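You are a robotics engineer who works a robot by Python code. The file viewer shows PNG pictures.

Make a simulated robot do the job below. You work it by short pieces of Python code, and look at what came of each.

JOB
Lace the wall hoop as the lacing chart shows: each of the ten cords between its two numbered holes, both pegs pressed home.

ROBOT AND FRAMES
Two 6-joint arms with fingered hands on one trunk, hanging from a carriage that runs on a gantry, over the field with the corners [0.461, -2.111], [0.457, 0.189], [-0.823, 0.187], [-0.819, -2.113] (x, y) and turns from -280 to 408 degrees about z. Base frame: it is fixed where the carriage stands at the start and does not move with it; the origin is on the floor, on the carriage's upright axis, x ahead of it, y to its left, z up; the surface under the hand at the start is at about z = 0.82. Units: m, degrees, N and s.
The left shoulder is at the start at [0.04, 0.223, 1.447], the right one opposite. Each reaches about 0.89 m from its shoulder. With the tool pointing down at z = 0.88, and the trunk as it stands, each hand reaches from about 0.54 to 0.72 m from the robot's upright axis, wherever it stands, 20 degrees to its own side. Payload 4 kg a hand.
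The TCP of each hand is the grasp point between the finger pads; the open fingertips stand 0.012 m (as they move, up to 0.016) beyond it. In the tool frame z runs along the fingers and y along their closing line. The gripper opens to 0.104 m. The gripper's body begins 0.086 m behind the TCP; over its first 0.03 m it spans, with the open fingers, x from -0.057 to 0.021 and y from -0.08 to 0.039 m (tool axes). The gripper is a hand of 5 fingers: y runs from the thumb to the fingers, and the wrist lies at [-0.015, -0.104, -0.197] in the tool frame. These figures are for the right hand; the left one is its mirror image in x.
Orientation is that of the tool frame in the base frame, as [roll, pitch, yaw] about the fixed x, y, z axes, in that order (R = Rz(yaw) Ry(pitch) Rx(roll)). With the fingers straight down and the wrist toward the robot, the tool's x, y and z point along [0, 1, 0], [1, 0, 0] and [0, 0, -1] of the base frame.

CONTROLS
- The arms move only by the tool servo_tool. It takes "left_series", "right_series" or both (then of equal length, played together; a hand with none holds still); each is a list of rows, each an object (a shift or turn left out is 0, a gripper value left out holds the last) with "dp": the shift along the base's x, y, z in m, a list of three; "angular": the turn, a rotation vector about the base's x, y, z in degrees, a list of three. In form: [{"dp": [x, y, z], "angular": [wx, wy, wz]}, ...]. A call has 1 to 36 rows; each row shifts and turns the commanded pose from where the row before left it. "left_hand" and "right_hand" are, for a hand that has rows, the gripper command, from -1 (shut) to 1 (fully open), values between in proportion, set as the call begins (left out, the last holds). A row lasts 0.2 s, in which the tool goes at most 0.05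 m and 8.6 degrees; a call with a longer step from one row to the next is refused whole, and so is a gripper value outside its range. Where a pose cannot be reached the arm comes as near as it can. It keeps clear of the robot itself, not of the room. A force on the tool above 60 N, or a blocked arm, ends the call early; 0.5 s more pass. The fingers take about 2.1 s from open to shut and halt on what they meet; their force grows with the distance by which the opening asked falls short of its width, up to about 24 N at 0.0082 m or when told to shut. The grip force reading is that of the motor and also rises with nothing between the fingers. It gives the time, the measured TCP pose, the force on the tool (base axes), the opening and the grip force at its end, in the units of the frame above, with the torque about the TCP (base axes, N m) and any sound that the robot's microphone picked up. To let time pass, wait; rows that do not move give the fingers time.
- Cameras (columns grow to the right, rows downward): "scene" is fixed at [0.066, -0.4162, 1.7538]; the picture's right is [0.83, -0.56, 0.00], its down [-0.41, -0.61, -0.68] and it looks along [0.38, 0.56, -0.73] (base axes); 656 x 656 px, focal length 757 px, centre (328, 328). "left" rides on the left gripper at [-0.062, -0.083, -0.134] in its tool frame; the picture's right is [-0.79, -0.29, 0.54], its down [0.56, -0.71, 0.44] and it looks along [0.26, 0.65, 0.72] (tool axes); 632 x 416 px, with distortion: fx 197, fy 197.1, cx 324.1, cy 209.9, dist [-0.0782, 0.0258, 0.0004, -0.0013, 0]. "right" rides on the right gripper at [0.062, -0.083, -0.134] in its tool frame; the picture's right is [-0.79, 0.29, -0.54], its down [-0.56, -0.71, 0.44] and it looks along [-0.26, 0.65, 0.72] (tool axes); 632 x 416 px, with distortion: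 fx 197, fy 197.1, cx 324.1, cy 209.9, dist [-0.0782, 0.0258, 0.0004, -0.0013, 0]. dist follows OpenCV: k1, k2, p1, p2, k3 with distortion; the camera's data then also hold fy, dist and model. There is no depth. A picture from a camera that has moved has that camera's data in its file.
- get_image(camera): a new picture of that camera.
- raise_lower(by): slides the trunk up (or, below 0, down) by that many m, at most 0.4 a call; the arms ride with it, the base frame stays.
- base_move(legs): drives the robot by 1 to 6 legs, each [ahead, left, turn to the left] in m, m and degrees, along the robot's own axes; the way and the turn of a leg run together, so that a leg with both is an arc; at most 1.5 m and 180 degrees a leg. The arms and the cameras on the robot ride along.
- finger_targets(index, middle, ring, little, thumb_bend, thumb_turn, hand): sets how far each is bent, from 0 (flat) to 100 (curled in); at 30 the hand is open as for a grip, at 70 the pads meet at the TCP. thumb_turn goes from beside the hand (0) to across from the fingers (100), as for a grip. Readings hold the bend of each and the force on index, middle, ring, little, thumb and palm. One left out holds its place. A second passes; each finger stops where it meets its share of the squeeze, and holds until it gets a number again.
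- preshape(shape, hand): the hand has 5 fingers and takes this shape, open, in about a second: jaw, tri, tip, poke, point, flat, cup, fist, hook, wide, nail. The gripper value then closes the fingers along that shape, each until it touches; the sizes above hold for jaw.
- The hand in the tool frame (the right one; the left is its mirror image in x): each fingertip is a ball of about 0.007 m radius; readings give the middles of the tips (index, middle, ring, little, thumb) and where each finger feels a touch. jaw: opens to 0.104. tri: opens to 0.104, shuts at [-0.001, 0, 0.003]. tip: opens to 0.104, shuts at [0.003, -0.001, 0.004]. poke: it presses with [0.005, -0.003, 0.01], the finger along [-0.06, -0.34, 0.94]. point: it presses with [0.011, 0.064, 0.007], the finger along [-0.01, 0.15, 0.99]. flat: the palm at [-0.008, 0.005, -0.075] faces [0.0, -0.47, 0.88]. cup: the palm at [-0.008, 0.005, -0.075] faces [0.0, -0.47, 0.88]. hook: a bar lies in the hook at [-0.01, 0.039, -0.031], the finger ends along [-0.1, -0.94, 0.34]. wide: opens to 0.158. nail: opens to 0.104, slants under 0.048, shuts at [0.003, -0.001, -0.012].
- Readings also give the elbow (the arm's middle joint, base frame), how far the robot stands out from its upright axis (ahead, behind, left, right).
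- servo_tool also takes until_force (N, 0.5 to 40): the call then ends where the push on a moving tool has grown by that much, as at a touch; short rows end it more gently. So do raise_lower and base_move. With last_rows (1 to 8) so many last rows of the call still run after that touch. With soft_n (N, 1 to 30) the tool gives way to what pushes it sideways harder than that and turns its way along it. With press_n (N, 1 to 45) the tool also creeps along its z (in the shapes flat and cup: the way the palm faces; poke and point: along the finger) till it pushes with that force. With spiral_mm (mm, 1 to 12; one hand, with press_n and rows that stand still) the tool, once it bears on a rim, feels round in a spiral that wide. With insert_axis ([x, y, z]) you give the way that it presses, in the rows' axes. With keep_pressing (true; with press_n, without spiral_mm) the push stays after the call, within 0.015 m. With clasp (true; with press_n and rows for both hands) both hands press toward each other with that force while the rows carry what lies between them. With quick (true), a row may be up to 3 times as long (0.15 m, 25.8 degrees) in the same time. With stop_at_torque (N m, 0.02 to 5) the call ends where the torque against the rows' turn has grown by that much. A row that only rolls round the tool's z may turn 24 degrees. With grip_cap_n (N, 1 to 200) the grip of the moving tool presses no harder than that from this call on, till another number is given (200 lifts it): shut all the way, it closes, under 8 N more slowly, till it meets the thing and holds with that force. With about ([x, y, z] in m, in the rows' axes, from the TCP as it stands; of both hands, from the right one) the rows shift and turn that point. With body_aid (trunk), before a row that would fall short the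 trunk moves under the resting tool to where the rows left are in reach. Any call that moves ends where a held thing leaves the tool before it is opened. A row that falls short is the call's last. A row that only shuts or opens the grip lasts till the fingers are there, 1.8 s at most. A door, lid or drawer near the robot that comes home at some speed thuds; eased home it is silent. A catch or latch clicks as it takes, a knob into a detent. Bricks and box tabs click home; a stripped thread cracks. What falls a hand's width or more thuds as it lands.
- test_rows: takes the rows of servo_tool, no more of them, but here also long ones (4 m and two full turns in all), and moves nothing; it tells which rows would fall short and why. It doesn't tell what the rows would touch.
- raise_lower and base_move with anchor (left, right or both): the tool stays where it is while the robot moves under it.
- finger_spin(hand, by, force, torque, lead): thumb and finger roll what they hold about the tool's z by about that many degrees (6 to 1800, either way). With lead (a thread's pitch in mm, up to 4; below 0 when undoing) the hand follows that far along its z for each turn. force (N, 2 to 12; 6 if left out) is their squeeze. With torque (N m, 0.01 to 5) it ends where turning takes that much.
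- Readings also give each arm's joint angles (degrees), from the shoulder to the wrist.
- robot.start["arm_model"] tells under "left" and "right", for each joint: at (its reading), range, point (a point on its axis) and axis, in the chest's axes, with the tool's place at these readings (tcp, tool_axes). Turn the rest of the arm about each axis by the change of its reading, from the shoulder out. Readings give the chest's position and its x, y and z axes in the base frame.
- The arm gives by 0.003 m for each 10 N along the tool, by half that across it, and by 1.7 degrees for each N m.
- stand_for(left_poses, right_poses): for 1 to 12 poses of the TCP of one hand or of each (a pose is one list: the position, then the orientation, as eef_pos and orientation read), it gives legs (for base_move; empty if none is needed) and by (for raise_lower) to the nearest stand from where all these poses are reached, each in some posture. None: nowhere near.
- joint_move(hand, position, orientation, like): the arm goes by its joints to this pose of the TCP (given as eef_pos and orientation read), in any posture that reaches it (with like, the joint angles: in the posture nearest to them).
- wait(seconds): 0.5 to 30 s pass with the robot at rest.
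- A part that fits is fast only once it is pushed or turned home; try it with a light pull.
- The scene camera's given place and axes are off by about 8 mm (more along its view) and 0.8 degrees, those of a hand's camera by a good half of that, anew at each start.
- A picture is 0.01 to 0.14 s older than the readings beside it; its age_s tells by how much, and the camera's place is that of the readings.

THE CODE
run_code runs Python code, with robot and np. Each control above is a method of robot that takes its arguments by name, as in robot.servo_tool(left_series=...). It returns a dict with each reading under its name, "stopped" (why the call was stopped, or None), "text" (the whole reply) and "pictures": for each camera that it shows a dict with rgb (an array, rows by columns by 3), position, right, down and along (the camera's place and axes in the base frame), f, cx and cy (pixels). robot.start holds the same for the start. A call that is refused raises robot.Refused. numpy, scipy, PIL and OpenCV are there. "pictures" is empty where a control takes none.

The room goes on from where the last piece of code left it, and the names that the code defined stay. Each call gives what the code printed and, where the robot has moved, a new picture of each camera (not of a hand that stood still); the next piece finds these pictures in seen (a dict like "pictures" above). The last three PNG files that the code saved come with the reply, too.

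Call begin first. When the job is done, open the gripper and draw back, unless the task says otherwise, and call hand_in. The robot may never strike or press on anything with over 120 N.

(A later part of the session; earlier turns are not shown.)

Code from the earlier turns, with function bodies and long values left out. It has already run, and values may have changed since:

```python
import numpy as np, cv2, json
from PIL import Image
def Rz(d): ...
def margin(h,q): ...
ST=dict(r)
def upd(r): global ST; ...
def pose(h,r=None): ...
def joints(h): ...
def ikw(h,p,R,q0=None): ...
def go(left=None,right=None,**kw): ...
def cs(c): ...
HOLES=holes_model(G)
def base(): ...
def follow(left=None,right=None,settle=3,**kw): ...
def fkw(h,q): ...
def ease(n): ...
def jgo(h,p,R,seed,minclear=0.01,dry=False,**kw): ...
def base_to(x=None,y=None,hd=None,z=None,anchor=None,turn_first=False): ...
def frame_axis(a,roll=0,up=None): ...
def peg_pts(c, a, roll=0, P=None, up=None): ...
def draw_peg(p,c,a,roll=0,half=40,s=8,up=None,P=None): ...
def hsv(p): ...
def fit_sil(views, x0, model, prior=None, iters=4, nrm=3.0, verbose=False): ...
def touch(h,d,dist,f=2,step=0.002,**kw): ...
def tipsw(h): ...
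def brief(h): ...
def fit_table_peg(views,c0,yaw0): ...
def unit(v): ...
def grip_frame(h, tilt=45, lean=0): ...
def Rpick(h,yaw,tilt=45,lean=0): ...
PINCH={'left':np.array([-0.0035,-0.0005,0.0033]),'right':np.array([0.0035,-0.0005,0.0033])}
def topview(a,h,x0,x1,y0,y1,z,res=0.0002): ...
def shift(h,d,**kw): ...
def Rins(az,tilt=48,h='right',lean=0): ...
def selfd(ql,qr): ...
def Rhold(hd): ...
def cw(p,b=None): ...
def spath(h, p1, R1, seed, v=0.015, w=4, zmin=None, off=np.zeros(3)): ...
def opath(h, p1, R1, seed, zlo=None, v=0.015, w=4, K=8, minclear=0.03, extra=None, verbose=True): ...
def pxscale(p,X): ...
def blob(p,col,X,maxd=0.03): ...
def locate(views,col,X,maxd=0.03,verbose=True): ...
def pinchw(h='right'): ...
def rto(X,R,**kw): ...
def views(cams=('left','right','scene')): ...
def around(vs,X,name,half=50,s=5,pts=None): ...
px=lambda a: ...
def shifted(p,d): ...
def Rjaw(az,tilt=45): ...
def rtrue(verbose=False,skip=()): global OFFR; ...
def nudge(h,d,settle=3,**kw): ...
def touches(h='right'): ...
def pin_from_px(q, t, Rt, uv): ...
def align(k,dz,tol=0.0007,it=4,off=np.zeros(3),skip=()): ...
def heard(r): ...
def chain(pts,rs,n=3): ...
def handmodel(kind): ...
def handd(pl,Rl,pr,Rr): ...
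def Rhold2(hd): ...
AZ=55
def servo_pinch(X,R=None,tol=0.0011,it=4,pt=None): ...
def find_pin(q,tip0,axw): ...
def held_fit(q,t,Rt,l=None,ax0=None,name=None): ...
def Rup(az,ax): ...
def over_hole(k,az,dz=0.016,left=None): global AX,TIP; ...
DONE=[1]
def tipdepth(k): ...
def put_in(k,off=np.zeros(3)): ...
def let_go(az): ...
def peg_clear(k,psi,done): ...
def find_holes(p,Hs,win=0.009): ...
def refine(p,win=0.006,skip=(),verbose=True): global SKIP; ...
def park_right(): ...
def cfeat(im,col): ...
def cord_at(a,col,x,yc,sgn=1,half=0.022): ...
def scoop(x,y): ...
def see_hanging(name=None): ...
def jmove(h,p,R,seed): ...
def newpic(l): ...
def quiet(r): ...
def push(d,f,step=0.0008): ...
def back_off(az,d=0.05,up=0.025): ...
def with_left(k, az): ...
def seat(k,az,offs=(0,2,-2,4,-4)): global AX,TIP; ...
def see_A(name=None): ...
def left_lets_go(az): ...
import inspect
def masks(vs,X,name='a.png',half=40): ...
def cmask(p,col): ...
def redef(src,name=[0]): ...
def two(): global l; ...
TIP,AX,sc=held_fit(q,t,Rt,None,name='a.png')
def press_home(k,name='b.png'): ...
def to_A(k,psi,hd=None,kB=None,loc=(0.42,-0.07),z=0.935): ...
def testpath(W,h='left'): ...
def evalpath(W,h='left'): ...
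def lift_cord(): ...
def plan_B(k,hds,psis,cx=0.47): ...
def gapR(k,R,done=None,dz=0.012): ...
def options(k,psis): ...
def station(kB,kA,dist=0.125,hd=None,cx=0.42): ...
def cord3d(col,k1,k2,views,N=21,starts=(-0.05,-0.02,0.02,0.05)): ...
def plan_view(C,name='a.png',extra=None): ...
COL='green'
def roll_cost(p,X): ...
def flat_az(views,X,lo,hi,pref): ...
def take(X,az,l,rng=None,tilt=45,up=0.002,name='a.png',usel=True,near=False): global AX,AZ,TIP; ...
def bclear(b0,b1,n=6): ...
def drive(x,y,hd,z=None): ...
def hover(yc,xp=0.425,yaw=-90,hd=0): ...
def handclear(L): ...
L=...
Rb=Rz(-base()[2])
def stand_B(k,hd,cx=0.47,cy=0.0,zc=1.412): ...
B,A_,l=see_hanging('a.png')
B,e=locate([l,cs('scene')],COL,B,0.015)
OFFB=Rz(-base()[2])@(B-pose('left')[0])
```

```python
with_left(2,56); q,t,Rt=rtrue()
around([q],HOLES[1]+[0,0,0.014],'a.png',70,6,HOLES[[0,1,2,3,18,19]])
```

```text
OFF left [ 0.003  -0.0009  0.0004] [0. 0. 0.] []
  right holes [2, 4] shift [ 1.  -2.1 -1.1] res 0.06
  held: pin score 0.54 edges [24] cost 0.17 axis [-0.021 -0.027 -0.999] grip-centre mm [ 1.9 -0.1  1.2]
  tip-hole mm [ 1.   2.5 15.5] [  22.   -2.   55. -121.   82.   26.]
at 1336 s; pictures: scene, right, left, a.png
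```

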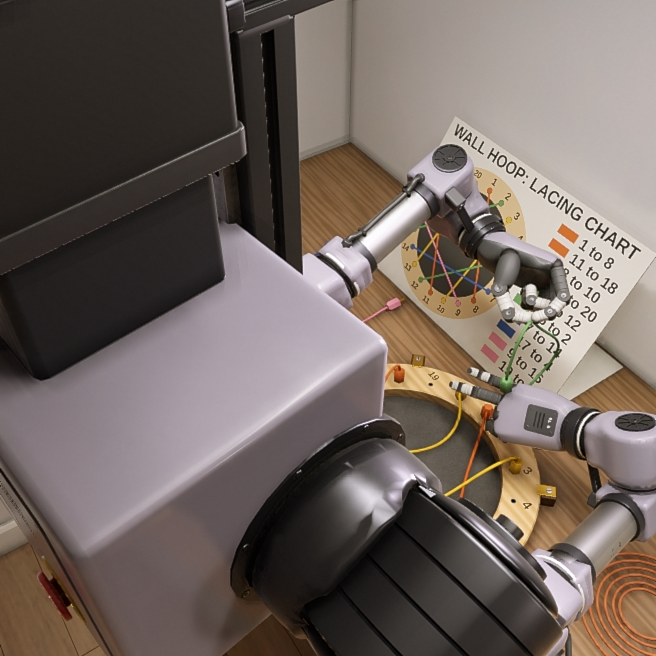

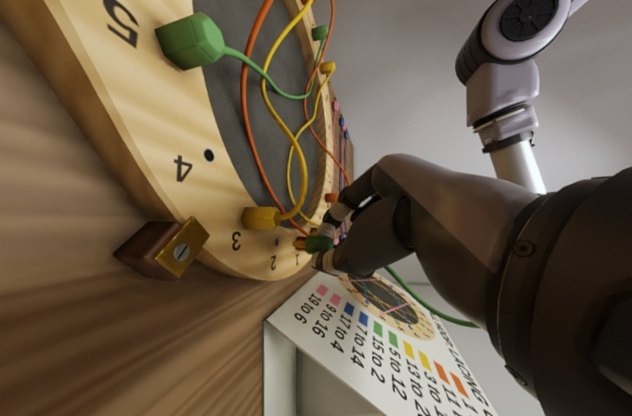

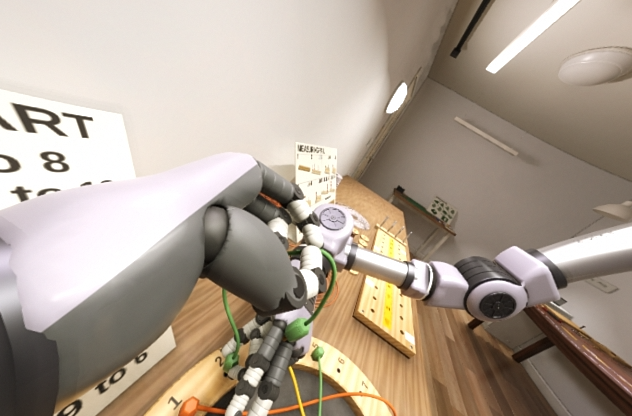

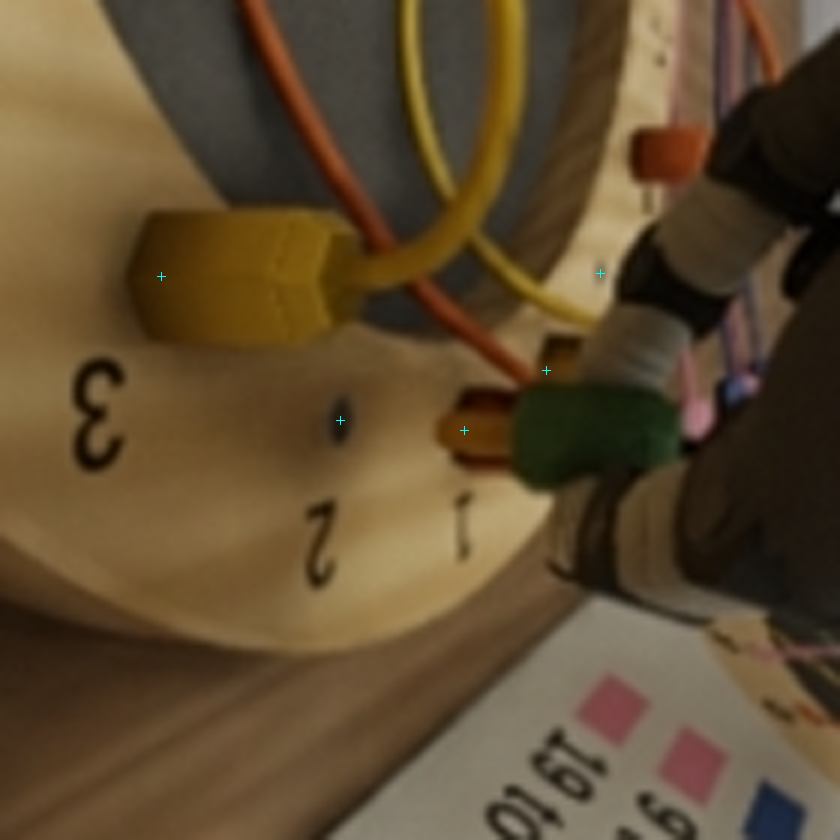

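```python
def lace(k,psi,offs=(0,2,-2,4,-4)):
    global TIP,AX
    q,t,Rt=servo_pinch(HOLES[k-1]+[0,0,0.006],pt=TIP,tol=0.0015); T2,A2,sc=held_fit(q,t,Rt,None,ax0=AX)
    if sc>0.4 and np.linalg.norm(T2-TIP)<0.004: print('  tip update mm',(Rt@(T2-TIP)*1000).round(1)); TIP,AX=T2,A2
    sn=seat(k,psi,offs)
    if not sn: sn=press_home(k,'a.png')
    print('HOME' if sn else 'NOT HOME',k); return sn
lace(2,56)
```

```text
servo err mm [ 0.  -0.6 -1.2] steps 2
  held: pin score 0.65 edges [13] cost 0.32 axis [-0.031 -0.017 -0.999] grip-centre mm [ 1.8 -0.2  1.9]
  tip update mm [-0.   0.4 -0.6]
  servo err mm [ 0.3  0.2 -0.6] steps 3
  offset 0 push [ 0.1 -0.2 -6.4] [-0.3, -0.4, -0.4] []
    [  0.5   0.2 -10.2] [-2.43 -0.84  8.65] []
  end [ 0.1 -0.6 -9.9] [-1.03 -0.18  6.69] no snap
  open [0.0084, 0.0239, 0.0036] [-0.0001, -0.024, 0.0034] [0.1, 0.0, 0.1, 0.1, 0.0, 0.0] [0.8, 0.3, -0.6]
  servo err mm [ 0.7 -0.8 -0.1] steps 0
  closed [0.0058, 0.0056, 0.0033] [-0.0003, -0.0082, 0.0034] [0.1, 0.0, 0.0, 0.0, 0.0, 0.0]
  push [ 2.6  1.8 35.7] [1.0, 2.4, 1.6] []
    [ 2.   0.9 36.1] [2.17 2.87 5.3 ] [] [5.6, 0.1, 0.1, 0.1, 0.0, 0.0]
    [ 1.5  1.7 35.2] [1.12 2.83 8.27] [] [8.5, 0.0, 0.0, 0.0, 0.1, 0.1]
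    [ 3.1  1.7 33.7] [ 0.41  2.74 11.59] [] [9.6, 0.0, 0.0, 0.0, 0.0, 0.1]
    [ 2.6  3.5 30.4] [ 1.75  2.7  10.31] [] [7.4, 0.0, 0.0, 0.1, 0.1, 0.0]
    [ 3.3  2.6 30.7] [ 1.54  3.54 12.39] [] [10.2, 0.1, 0.0, 0.0, 0.0, 0.1]
    [ 3.2  2.7 29.1] [ 1.5   2.99 12.19] ['heard: snap'] [8.8, 0.1, 0.0, 0.0, 0.0, 0.0]
  end [ 3.2  3.1 28.8] [2.36, 3.76, 14.11]
HOME 2
at 1387 s; pictures: scene, right, b.png, a.png
```

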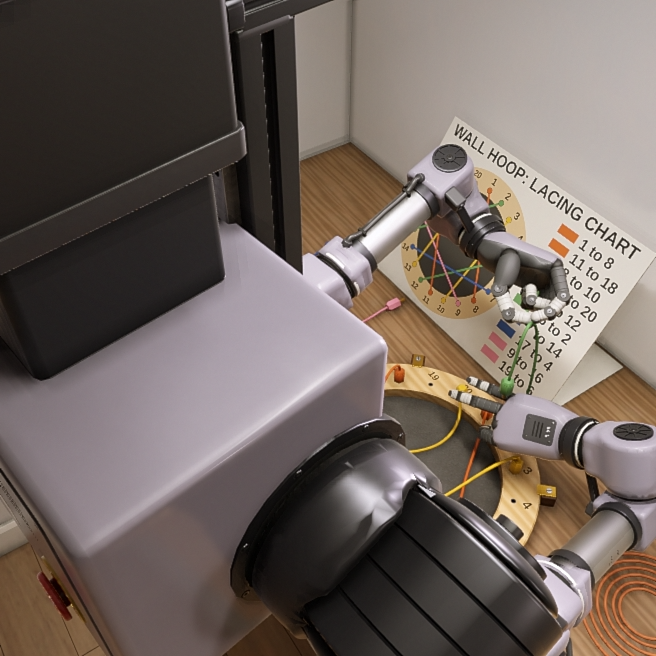

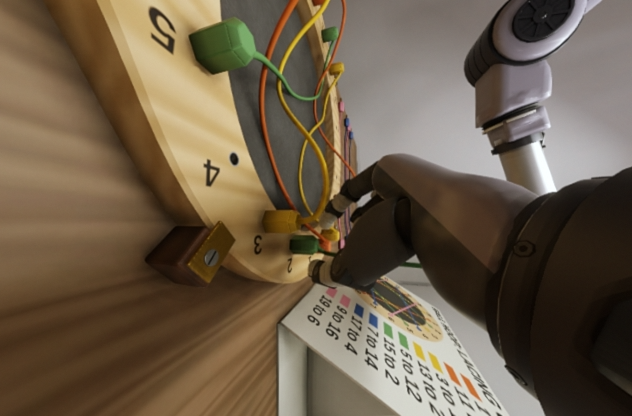

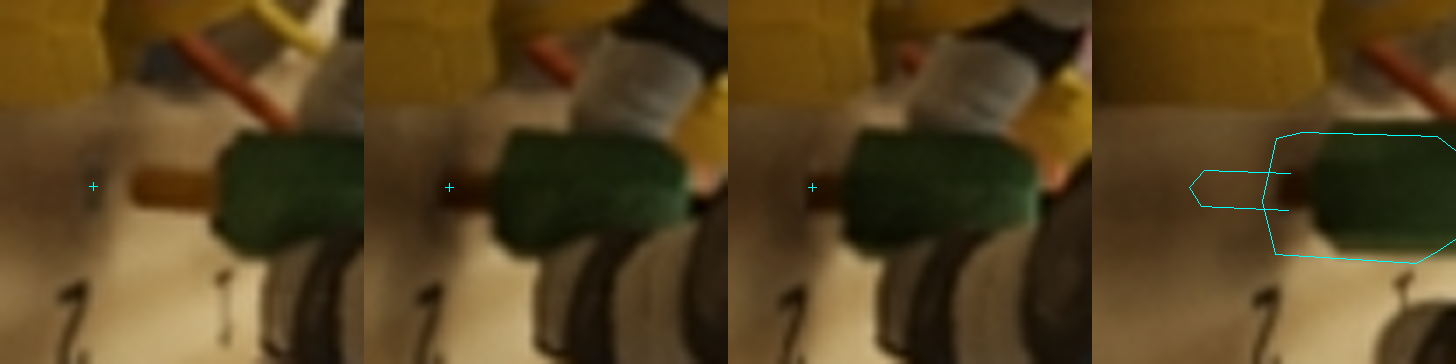

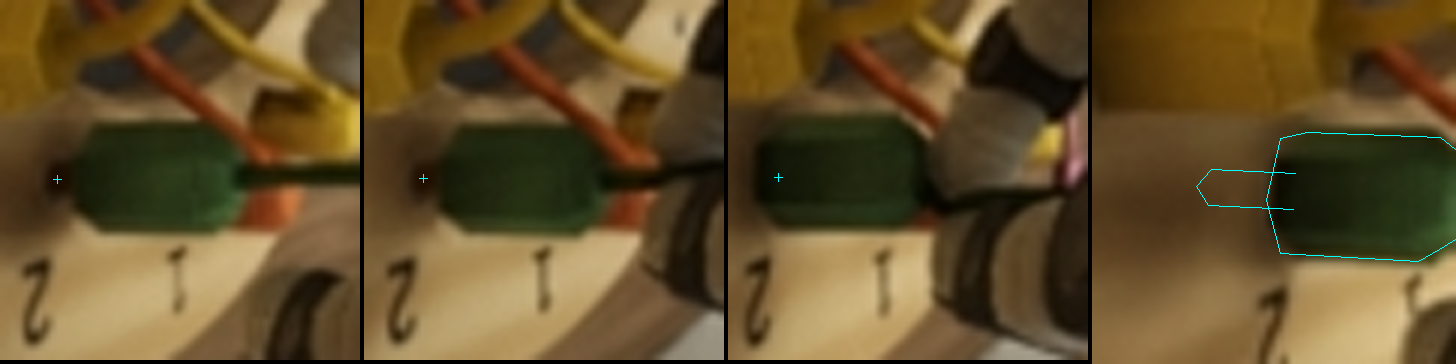

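```python
back_off(56,d=0.04,up=0.035)
station(2,15,hd=0)
A_,l,n=see_A('c.png')
```

```text
via [0.12 0.06 8.4 ] clear 0.106 chart cord span 0.159
   via [0.12 0.06 0.  ] clear 0.071 chart cord span 0.101
   via [ 0.122 -0.093  0.   ] clear 0.070 chart cord span 0.097
base [0.1179 0.0595 0.     1.384 ]
  left [0.5521 0.057  1.0373] [  20.   -3.   87.   80. -102.   -5.]
  A [0.5339 0.0579 0.9419] offset [-0.0182  0.0008 -0.0954] [('left', 0.1), ('scene', 0.1)]
at 1403 s; pictures: scene, right, left, c.png
```

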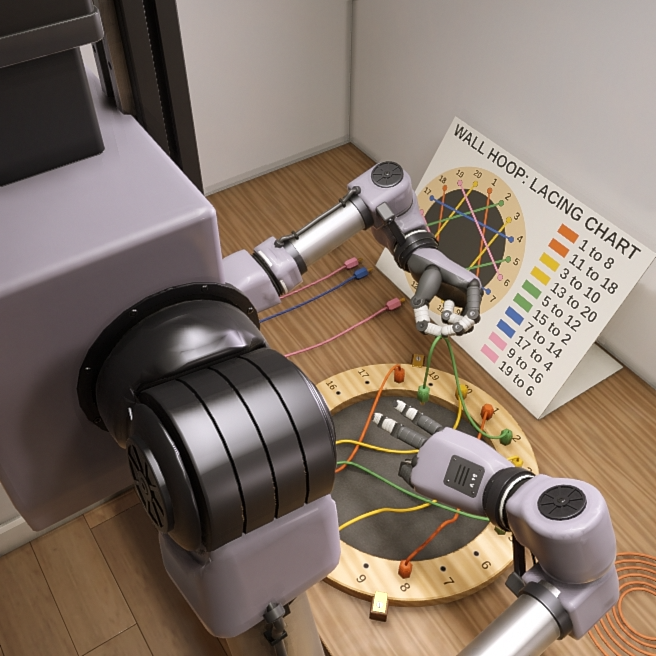

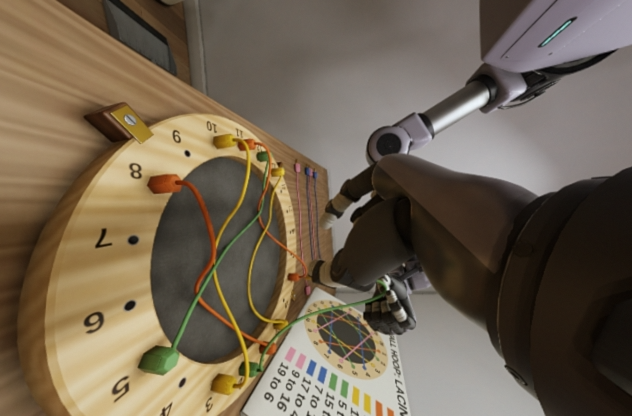

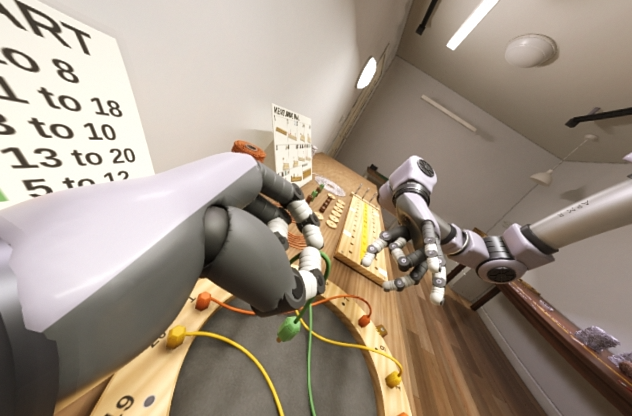

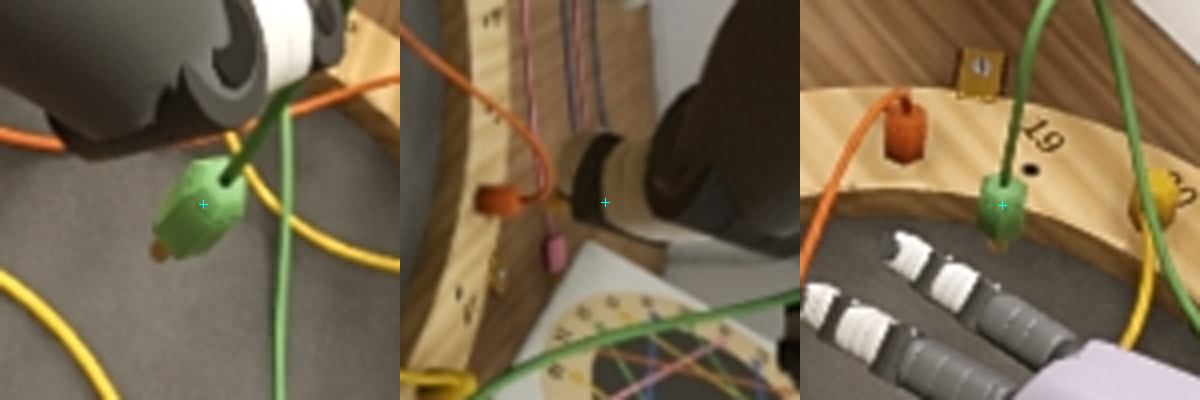

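```python
def A_range(X):
    ok_=[]
    for az in np.arange(25,77,3)+base()[2]:
        R=Rins(az,45); p=X+[0,0,0.002]-R@PINCH['right']; q_,ok=ikw('right',p,R)
        if ok and margin('right',q_)>=2 and handd(*pose('left'),p,R)>0.006: ok_.append(az)
    print('  open directions',np.round(ok_)); return min(ok_),max(ok_)
rng=A_range(A_)
take(A_,base()[2]+52,l,rng=rng)
```

```text
open directions [37. 40. 43. 46. 49. 52. 55. 58. 61. 64. 67. 70. 73.]
  peg [0.5341 0.0579 0.942 ] moved mm [ 0.3 -0.   0.1] [('left', 420), ('right', 386)]
   left [2.51 2.02 1.46 1.03 1.   1.14 1.58 2.4  1.37 1.25 2.02 2.9 ]
   right [1.6  1.76 1.76 1.66 1.59 1.63 1.67 1.31 1.05 1.   1.12 1.35]
   corner at 45 -> approach 50.7
  hand gap 0.017
  servo err mm [-0.1  0.1  0.7] steps 2
  peg off by px 0.3505704352625615
  grip [13.0, 0.0, 0.0, 0.0, 13.1, 0.1] [0.0053, 0.0104, 0.0021] [-0.0012, -0.0128, 0.0039] 0.0098
  held: pin score 0.67 edges [13, 18] cost 0.22 axis [-0.004  0.121 -0.993] grip-centre mm [ 1.7 -0.5  2. ]
at 1420 s; pictures: scene, right, a.png
```

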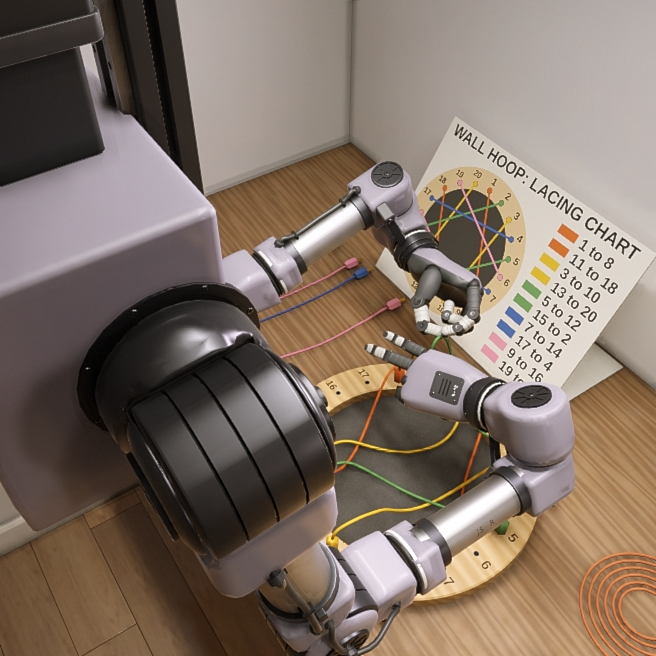

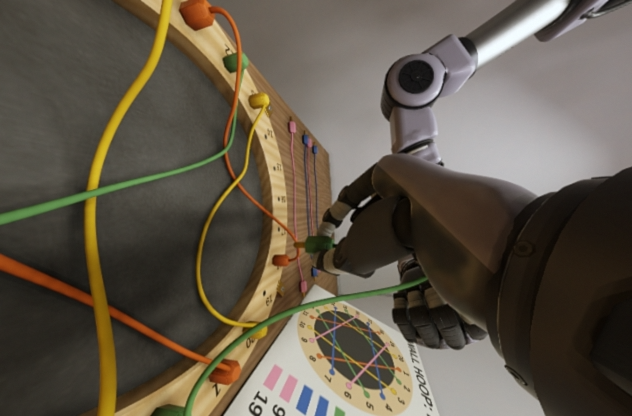

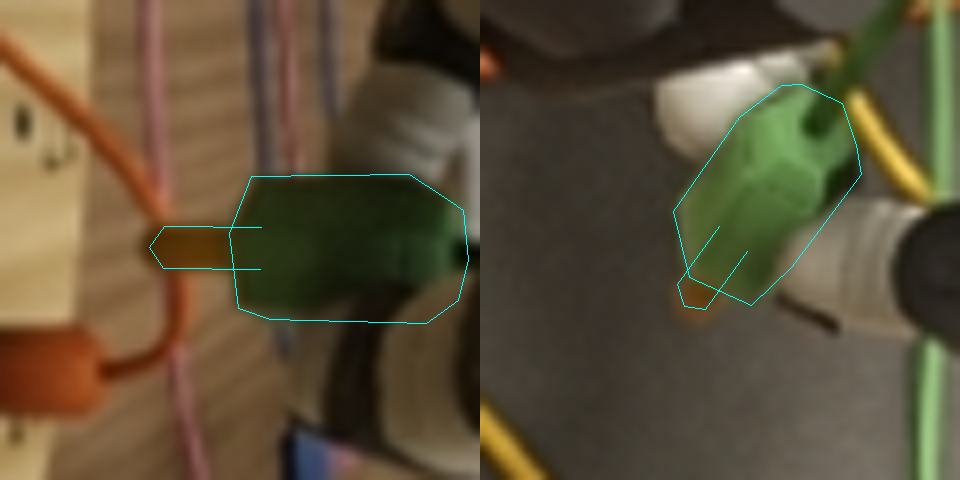

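```python
src=inspect.getsource(to_A).replace("    print('base',base_to","    w=min(bclear(b,[b[0],b[1],hd,b[3]]),bclear([b[0],b[1],hd,b[3]],[*xy,hd,b[3]])); print('  drive clearance',w); assert w[0]>0.02\n    assert np.linalg.norm(cw([*loc,0],[b[0],b[1],hd])[:2]-HOLES[kB-1][:2])<0.28\n    print('base',base_to").replace("z=0.935","z=0.955")
redef(src)
left_lets_go(AZ)
q,t,Rt=to_A(15,48,hd=10,kB=2)
around([q],HOLES[14]+[0,0,0.014],'a.png',70,6,HOLES[12:18])
```

```text
peg after base move [0.4372 0.0933] from other hole 0.227
  peg after base move [0.4434 0.1695] from other hole 0.269
  drive clearance (0.046719437858703514, 'wally', 10, 'left')
base [ 0.0171  0.1623 10.6     1.3852]
  right holes [14, 15, 16, 17] shift [ 2.1 -2.1 -1.6] res 0.07
  held: pin score 0.70 edges [25] cost 0.13 axis [-0.012 -0.017 -1.   ] grip-centre mm [ 1.9 -0.4  1.8]
  tip-hole mm [-1.2 -1.2 17. ] [  -2.    4.   88. -120.   81.   43.]
at 1437 s; pictures: scene, right, left, a.png
```

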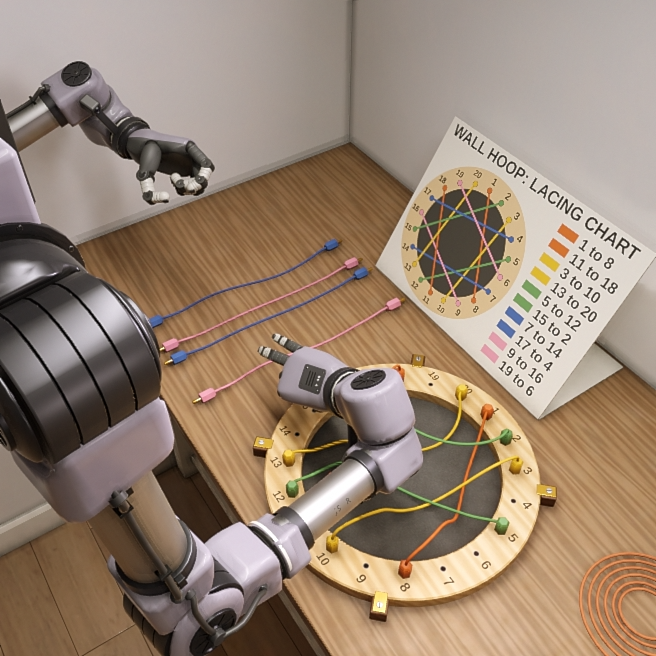

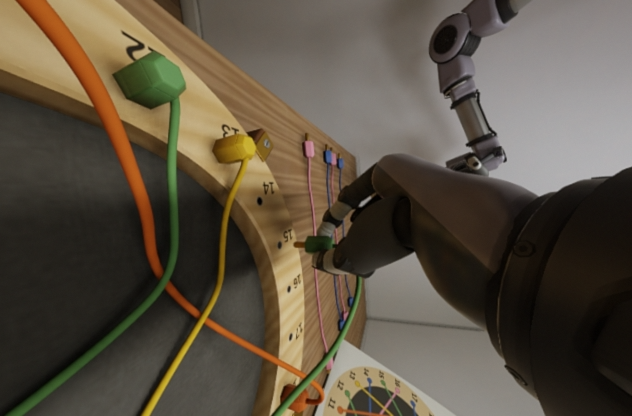

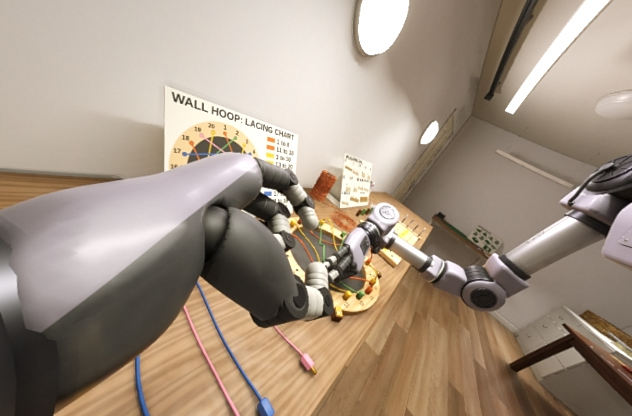

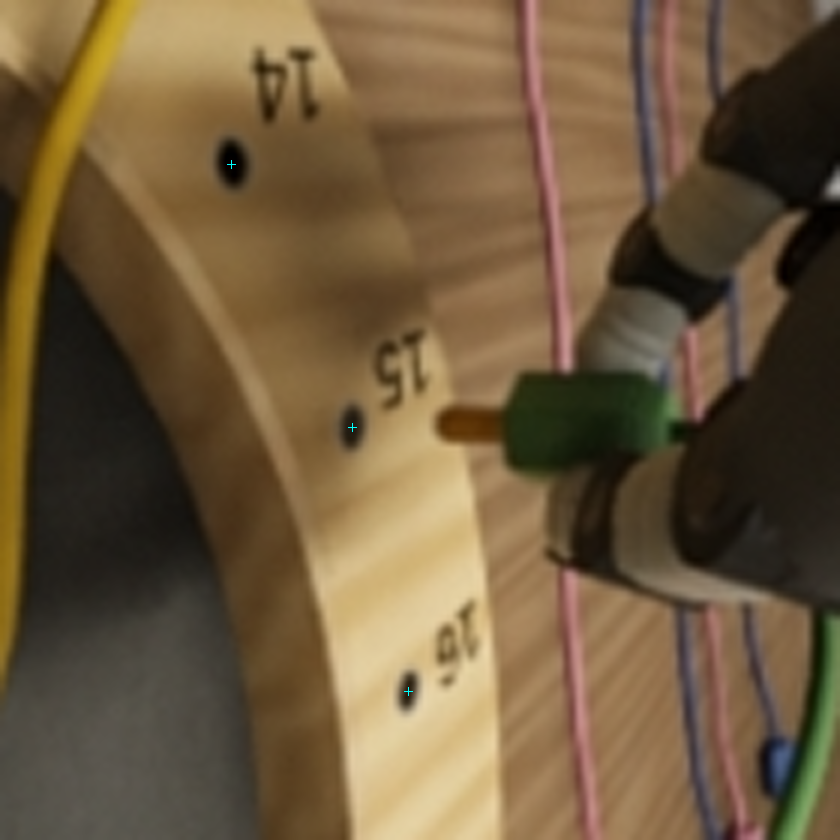

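```python
lace(15,48)
```

```text
servo err mm [-1.1 -0.4 -0.1] steps 3
  held: pin score 0.70 edges [26] cost 0.14 axis [-0.019 -0.041 -0.999] grip-centre mm [ 1.8 -0.4  2. ]
  tip update mm [-0.2 -0.7 -0. ]
  servo err mm [ 0.2 -0.  -0. ] steps 1
  offset 0 push [-0.   0.  -7.8] [-1.2, 0.2, 2.6] []
    [ -0.   -0.8 -10.5] [-1.92 -0.73  9.  ] []
  end [ -0.   -0.8 -10.5] [-1.92 -0.73  9.  ] no snap
  open [0.0081, 0.0235, 0.0041] [0.0001, -0.022, 0.0025] [0.0, 0.1, 0.0, 0.0, 0.0, 0.0] [0.1, -0.3, -0.4]
  servo err mm [ 0.  -0.2 -0.8] steps 2
  closed [0.0054, 0.0042, 0.0026] [0.0004, -0.0073, 0.0033] [0.1, 0.0, 0.0, 0.0, 0.0, 0.1]
  push [ 0.7 -0.4 38.3] [-0.2, 0.6, 2.7] []
    [ 0.2 -0.3 37.6] [0.14 0.21 4.63] [] [0.1, 0.0, 0.1, 0.0, 0.1, 0.1]
    [ 0.9  1.3 35.5] [1.45 1.05 4.26] [] [2.4, 0.0, 0.1, 0.1, 0.0, 0.0]
    [ 1.   1.3 34.9] [2.28 3.04 6.6 ] [] [4.5, 0.0, 0.0, 0.0, 0.0, 0.1]
    [ 1.9  0.9 34.1] [1.35 3.31 9.  ] [] [8.0, 0.0, 0.1, 0.0, 0.0, 0.0]
STOPPED: stopped in row 2 (right hand): the held thing left the tool; the commanded pose is now the measured one
    [ 2.1  1.1 34.9] [1.35 3.31 9.  ] [] [2.9, 0.0, 0.1, 0.0, 0.0, 0.1]
STOPPED: stopped in row 5 (right hand): the held thing left the tool; the commanded pose is now the measured one
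    [ 3.6  1.5 34.7] [2.53 1.01 5.04] [] [2.7, 0.1, 0.1, 0.1, 0.0, 0.0]
STOPPED: stopped in row 5 (right hand): the held thing left the tool; the commanded pose is now the measured one
    [ 4.5  1.1 34.7] [2.16 2.14 5.33] [] [3.8, 0.0, 0.0, 0.1, 0.0, 0.0]
NOT HOME 15
at 1478 s; pictures: scene, right, b.png, a.png
```

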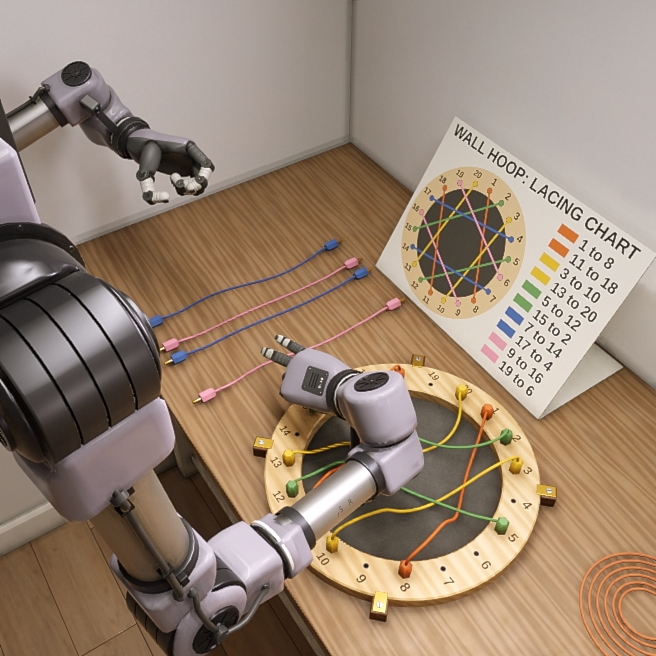

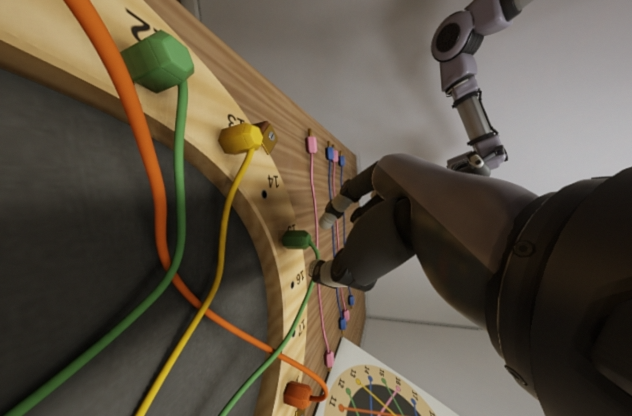

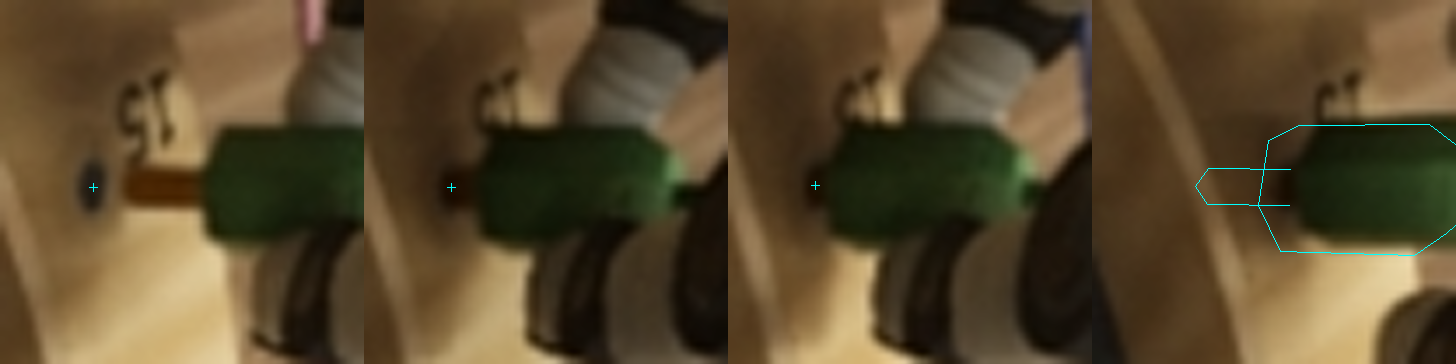

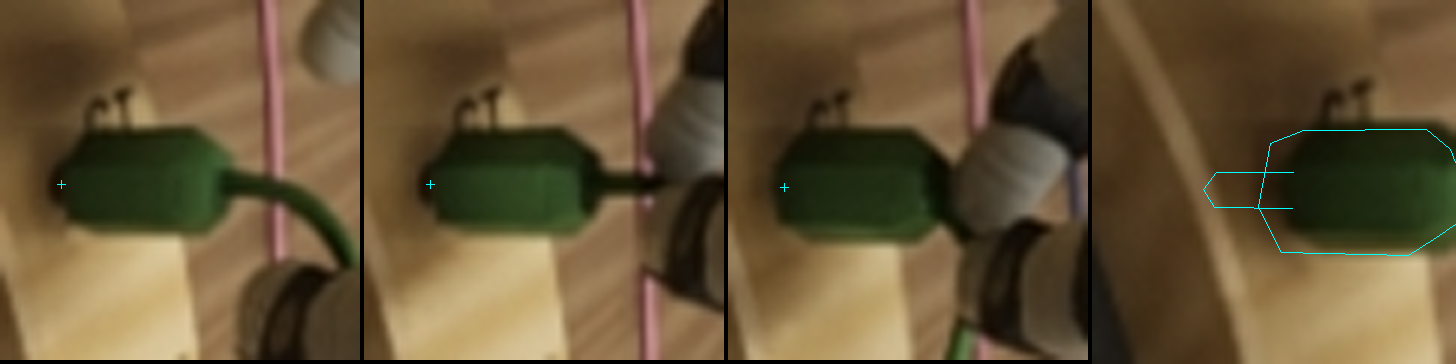

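```python
redef(inspect.getsource(press_home).replace("for i in range(7)","for i in range(10)"))
print(press_home(15))
```

```text
servo err mm [-0.3  0.8 -0.2] steps 1
  closed [0.0062, 0.0038, 0.0024] [0.0001, -0.0072, 0.003] [0.0, 0.0, 0.0, 0.1, 0.0, 0.0]
  push [-0.6  1.2 32.4] [-2.9, 2.6, 1.5] []
    [-0.3  0.9 32.2] [-3.26  3.48  5.23] [] [8.1, 0.0, 0.0, 0.0, 0.1, 0.0]
    [-0.7  1.3 31.3] [-3.32  2.59  6.05] [] [7.9, 0.0, 0.0, 0.0, 0.0, 0.0]
    [-0.7  1.5 29.6] [-2.76  2.09  7.04] [] [7.6, 0.0, 0.1, 0.0, 0.0, 0.0]
    [-0.4  0.9 28.1] [-2.19  1.31  8.34] ['heard: snap'] [10.7, 0.0, 0.0, 0.0, 0.0, 0.0]
  end [ 0.2  1.3 27.3] [-2.07, 1.64, 9.38]
STOPPED: stopped in row 3 (right hand): the held thing left the tool; the commanded pose is now the measured one
True
at 1496 s; pictures: scene, right, b.png
```

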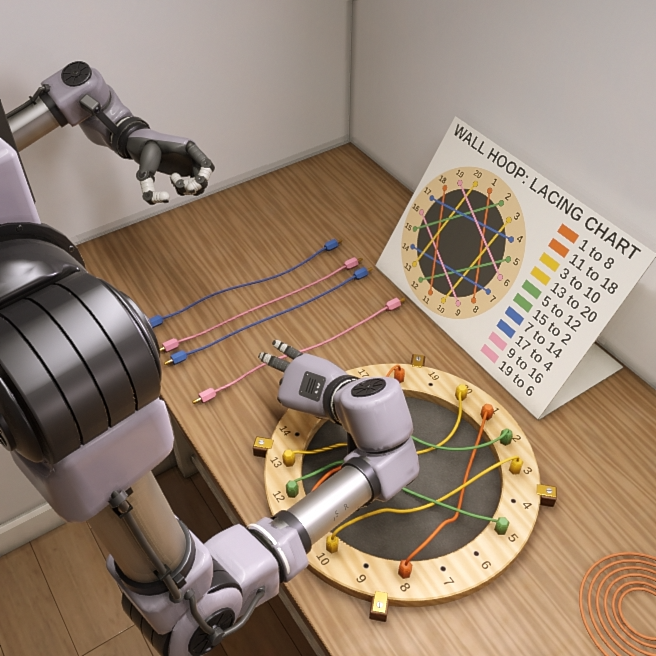

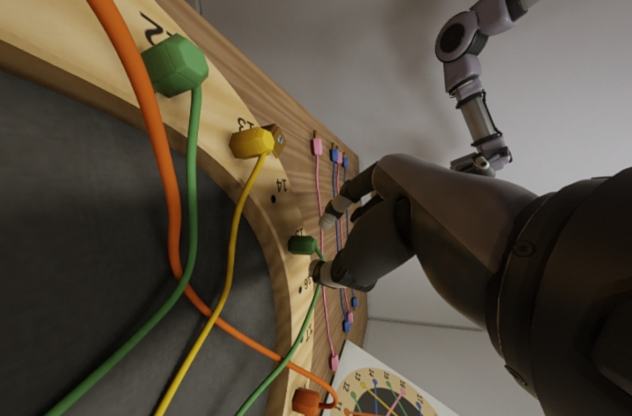

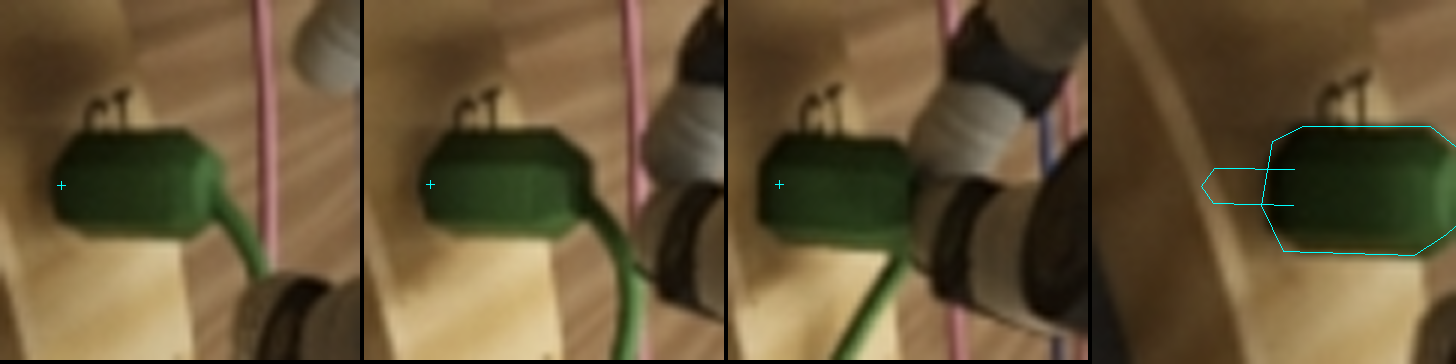

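```python
back_off(48,d=0.01,up=0.06); park_right()
go(right=(pose('right')[0]*[1,1,0]+[0,0,0.99],None),v=0.02)
COL='blue'
a=hover(0.403)
print(cord_at(a,COL,0.425,0.403,-1),joints('left'),tipsw('left')[[0,4]],ST['left_grip_width'])
Image.fromarray(topview(a,'left',0.29,0.50,0.33,0.48,0.8225,0.0003)).save('a.png')
```

```text
drive clearance (0.04554763210651329, 'wally', 10, 'left') 
base [-0.0105  0.1078  0.3     1.4187]
left opath n 15 margin 16 clear 0.107 table 17 zmin 0.900 x 0.38..0.44 [ 13.  19.  87.  56. -99. -85.]
OFF left [ 0.0007  0.0002 -0.003 ] [ 0.3 -0.2  0.4] []
(0.4046, 1.2, 51) [ 14.5  16.4  76.5  52.7 -93.4 -92.3] [[0.4185 0.3909 0.8613]
 [0.4255 0.4175 0.8624]] 0.0124
at 1510 s; pictures: scene, right, left, a.png
```

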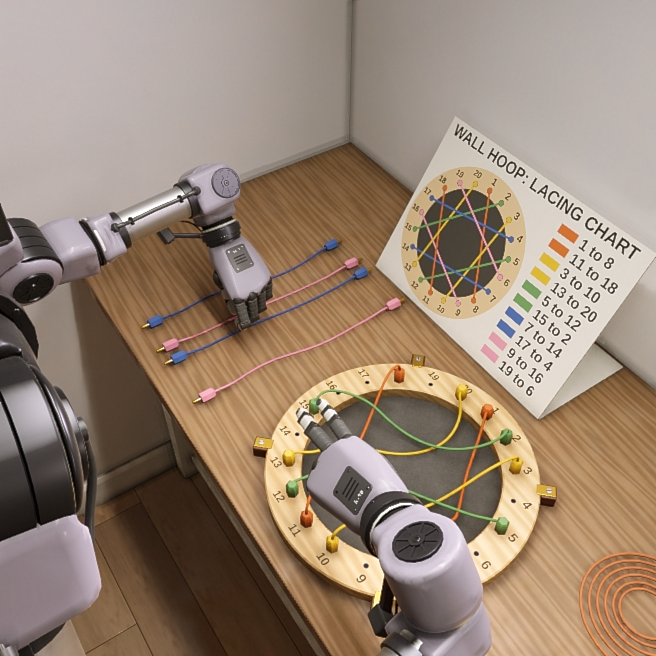

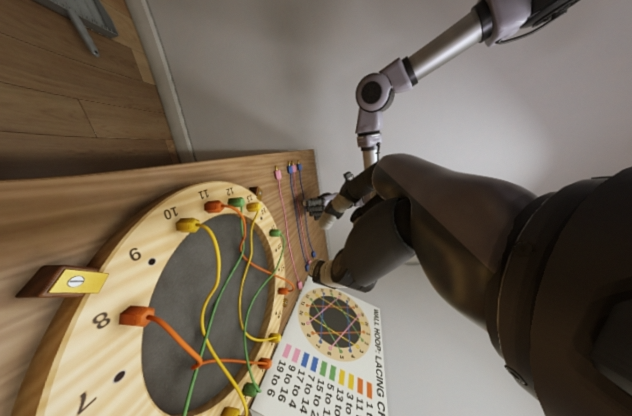

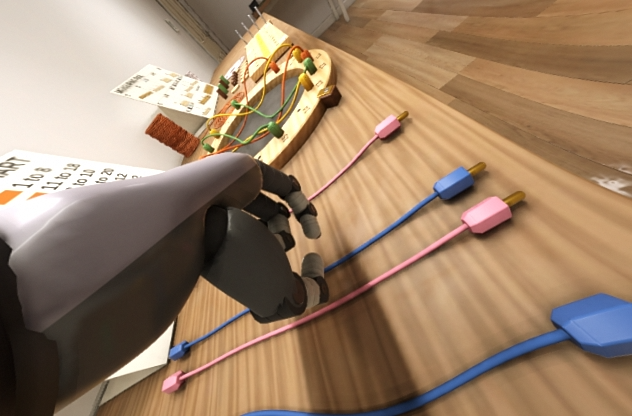

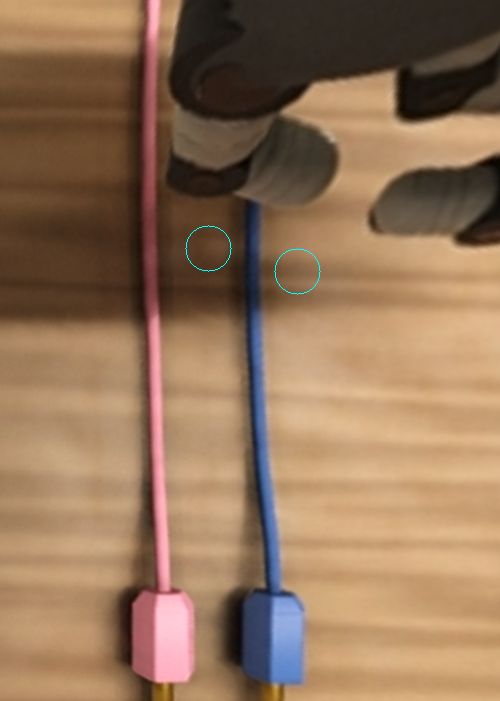

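```python
scoop(0.425,0.4043); print(joints('left'),pose('left')[0])
for k in (14,7): print(k,[(a,round(peg_clear(k,a,DONE)*1000)) for a in range(-30,100,10)])
```

```text
down [[0.422, 0.3916, 0.8273], [0.4294, 0.417, 0.8277]] [1.8, 0.2, 0.0, 0.0, 1.1, 0.0]
  lifted [-0.0059, 0.0021, -0.0117] [-0.0017, -0.0075, -0.0128]
[ 15.3  16.3  74.7  52.4 -92.9 -93.2] [0.4276 0.4038 0.847 ]
14 [(-30, -4), (-20, -9), (-10, -9), (0, -6), (10, -1), (20, 6), (30, 14), (40, 17), (50, 17), (60, 16), (70, 12), (80, 6), (90, 2)]
7 [(-30, 24), (-20, 20), (-10, 15), (0, 11), (10, 5), (20, 1), (30, 0), (40, -1), (50, 1), (60, 5), (70, 9), (80, 13), (90, 15)]
at 1520 s; pictures: scene, left
```

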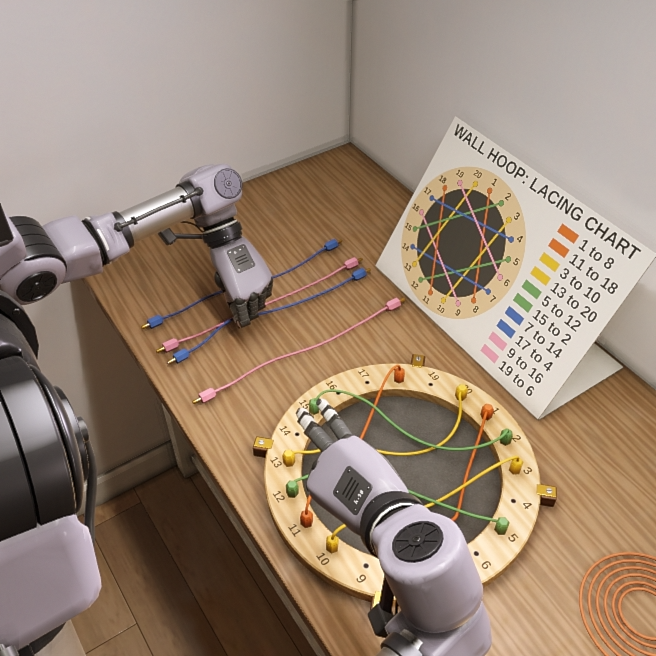

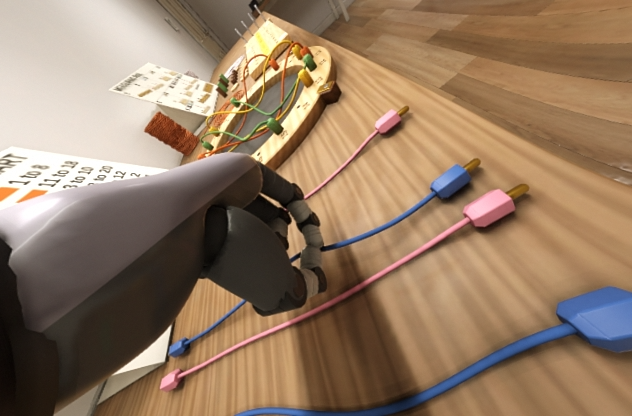

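```python
go(right=(cw([0.34,-0.15,1.02]),None),v=0.02)
lift_cord()
plan_B(7,(-32,),(-10,-4,2))
OFFB=np.array([0.012,0.003,-0.243]); OFFA=np.array([-0.02,0.008,-0.094])
stand_B(7,-32)
B,A_,l=see_hanging('a.png'); masks([l,rtrue()[0],cs('scene')],B if B is not None else pose('left')[0]+OFFB,'b.png')
```

```text
lift path (True, 22, 0.085, array([ 15.,  45., 101., 100., -77.,   4.]))
left opath n 15 margin 14 clear 0.106 wally 10 zmin 1.142 x 0.43..0.47 [  25.   15.   97.  102. -101.   11.]
-32 -10 [0.47 0.  ] gap 0.0153 [(True, 3, 0.026, [2, -5, 68, -116, 58, 33]), (True, 3, 0.109, [0, -5, 87, -124, 66, 49])]
-32 -4 [0.47 0.  ] gap 0.0130 [(True, 4, 0.026, [5, -4, 65, -116, 64, 30]), (True, 4, 0.109, [3, -4, 83, -122, 72, 46])]
-32 2 [0.47 0.  ] gap 0.0096 [(True, 5, 0.026, [8, -3, 62, -116, 69, 27]), (True, 5, 0.109, [6, -3, 80, -120, 77, 43])]
  drive clearance (0.12577352953771948, 'chart', 10, 'left') 
base [  0.0289   0.122  -32.4      1.4536]
OFF right [ 0.003  -0.0007 -0.0009] [ 0.  -0.   0.1] []
  hole in chest frame [0.4727 0.0099] [  27.   -3.   98.   84. -104.   13.] [ 0.4128 -0.1231  1.1855]
[('left', ([223.9, 371.5], 190)), ('right', None), ('scene', ([449.8, 535.1], 233))]
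  -> [ 0.4258 -0.1275  0.9447] [0.1, 0.1]
[('left', ([286.2, 337.8], 310)), ('right', None), ('scene', ([434.2, 454.3], 255))]
  -> [ 0.4057 -0.0992  1.0937] [0.1, 0.1]
  offsets [ 0.0133  0.0032 -0.2408] [-0.0188  0.0164 -0.0918]
at 1548 s; pictures: scene, right, left, a.png, b.png
```

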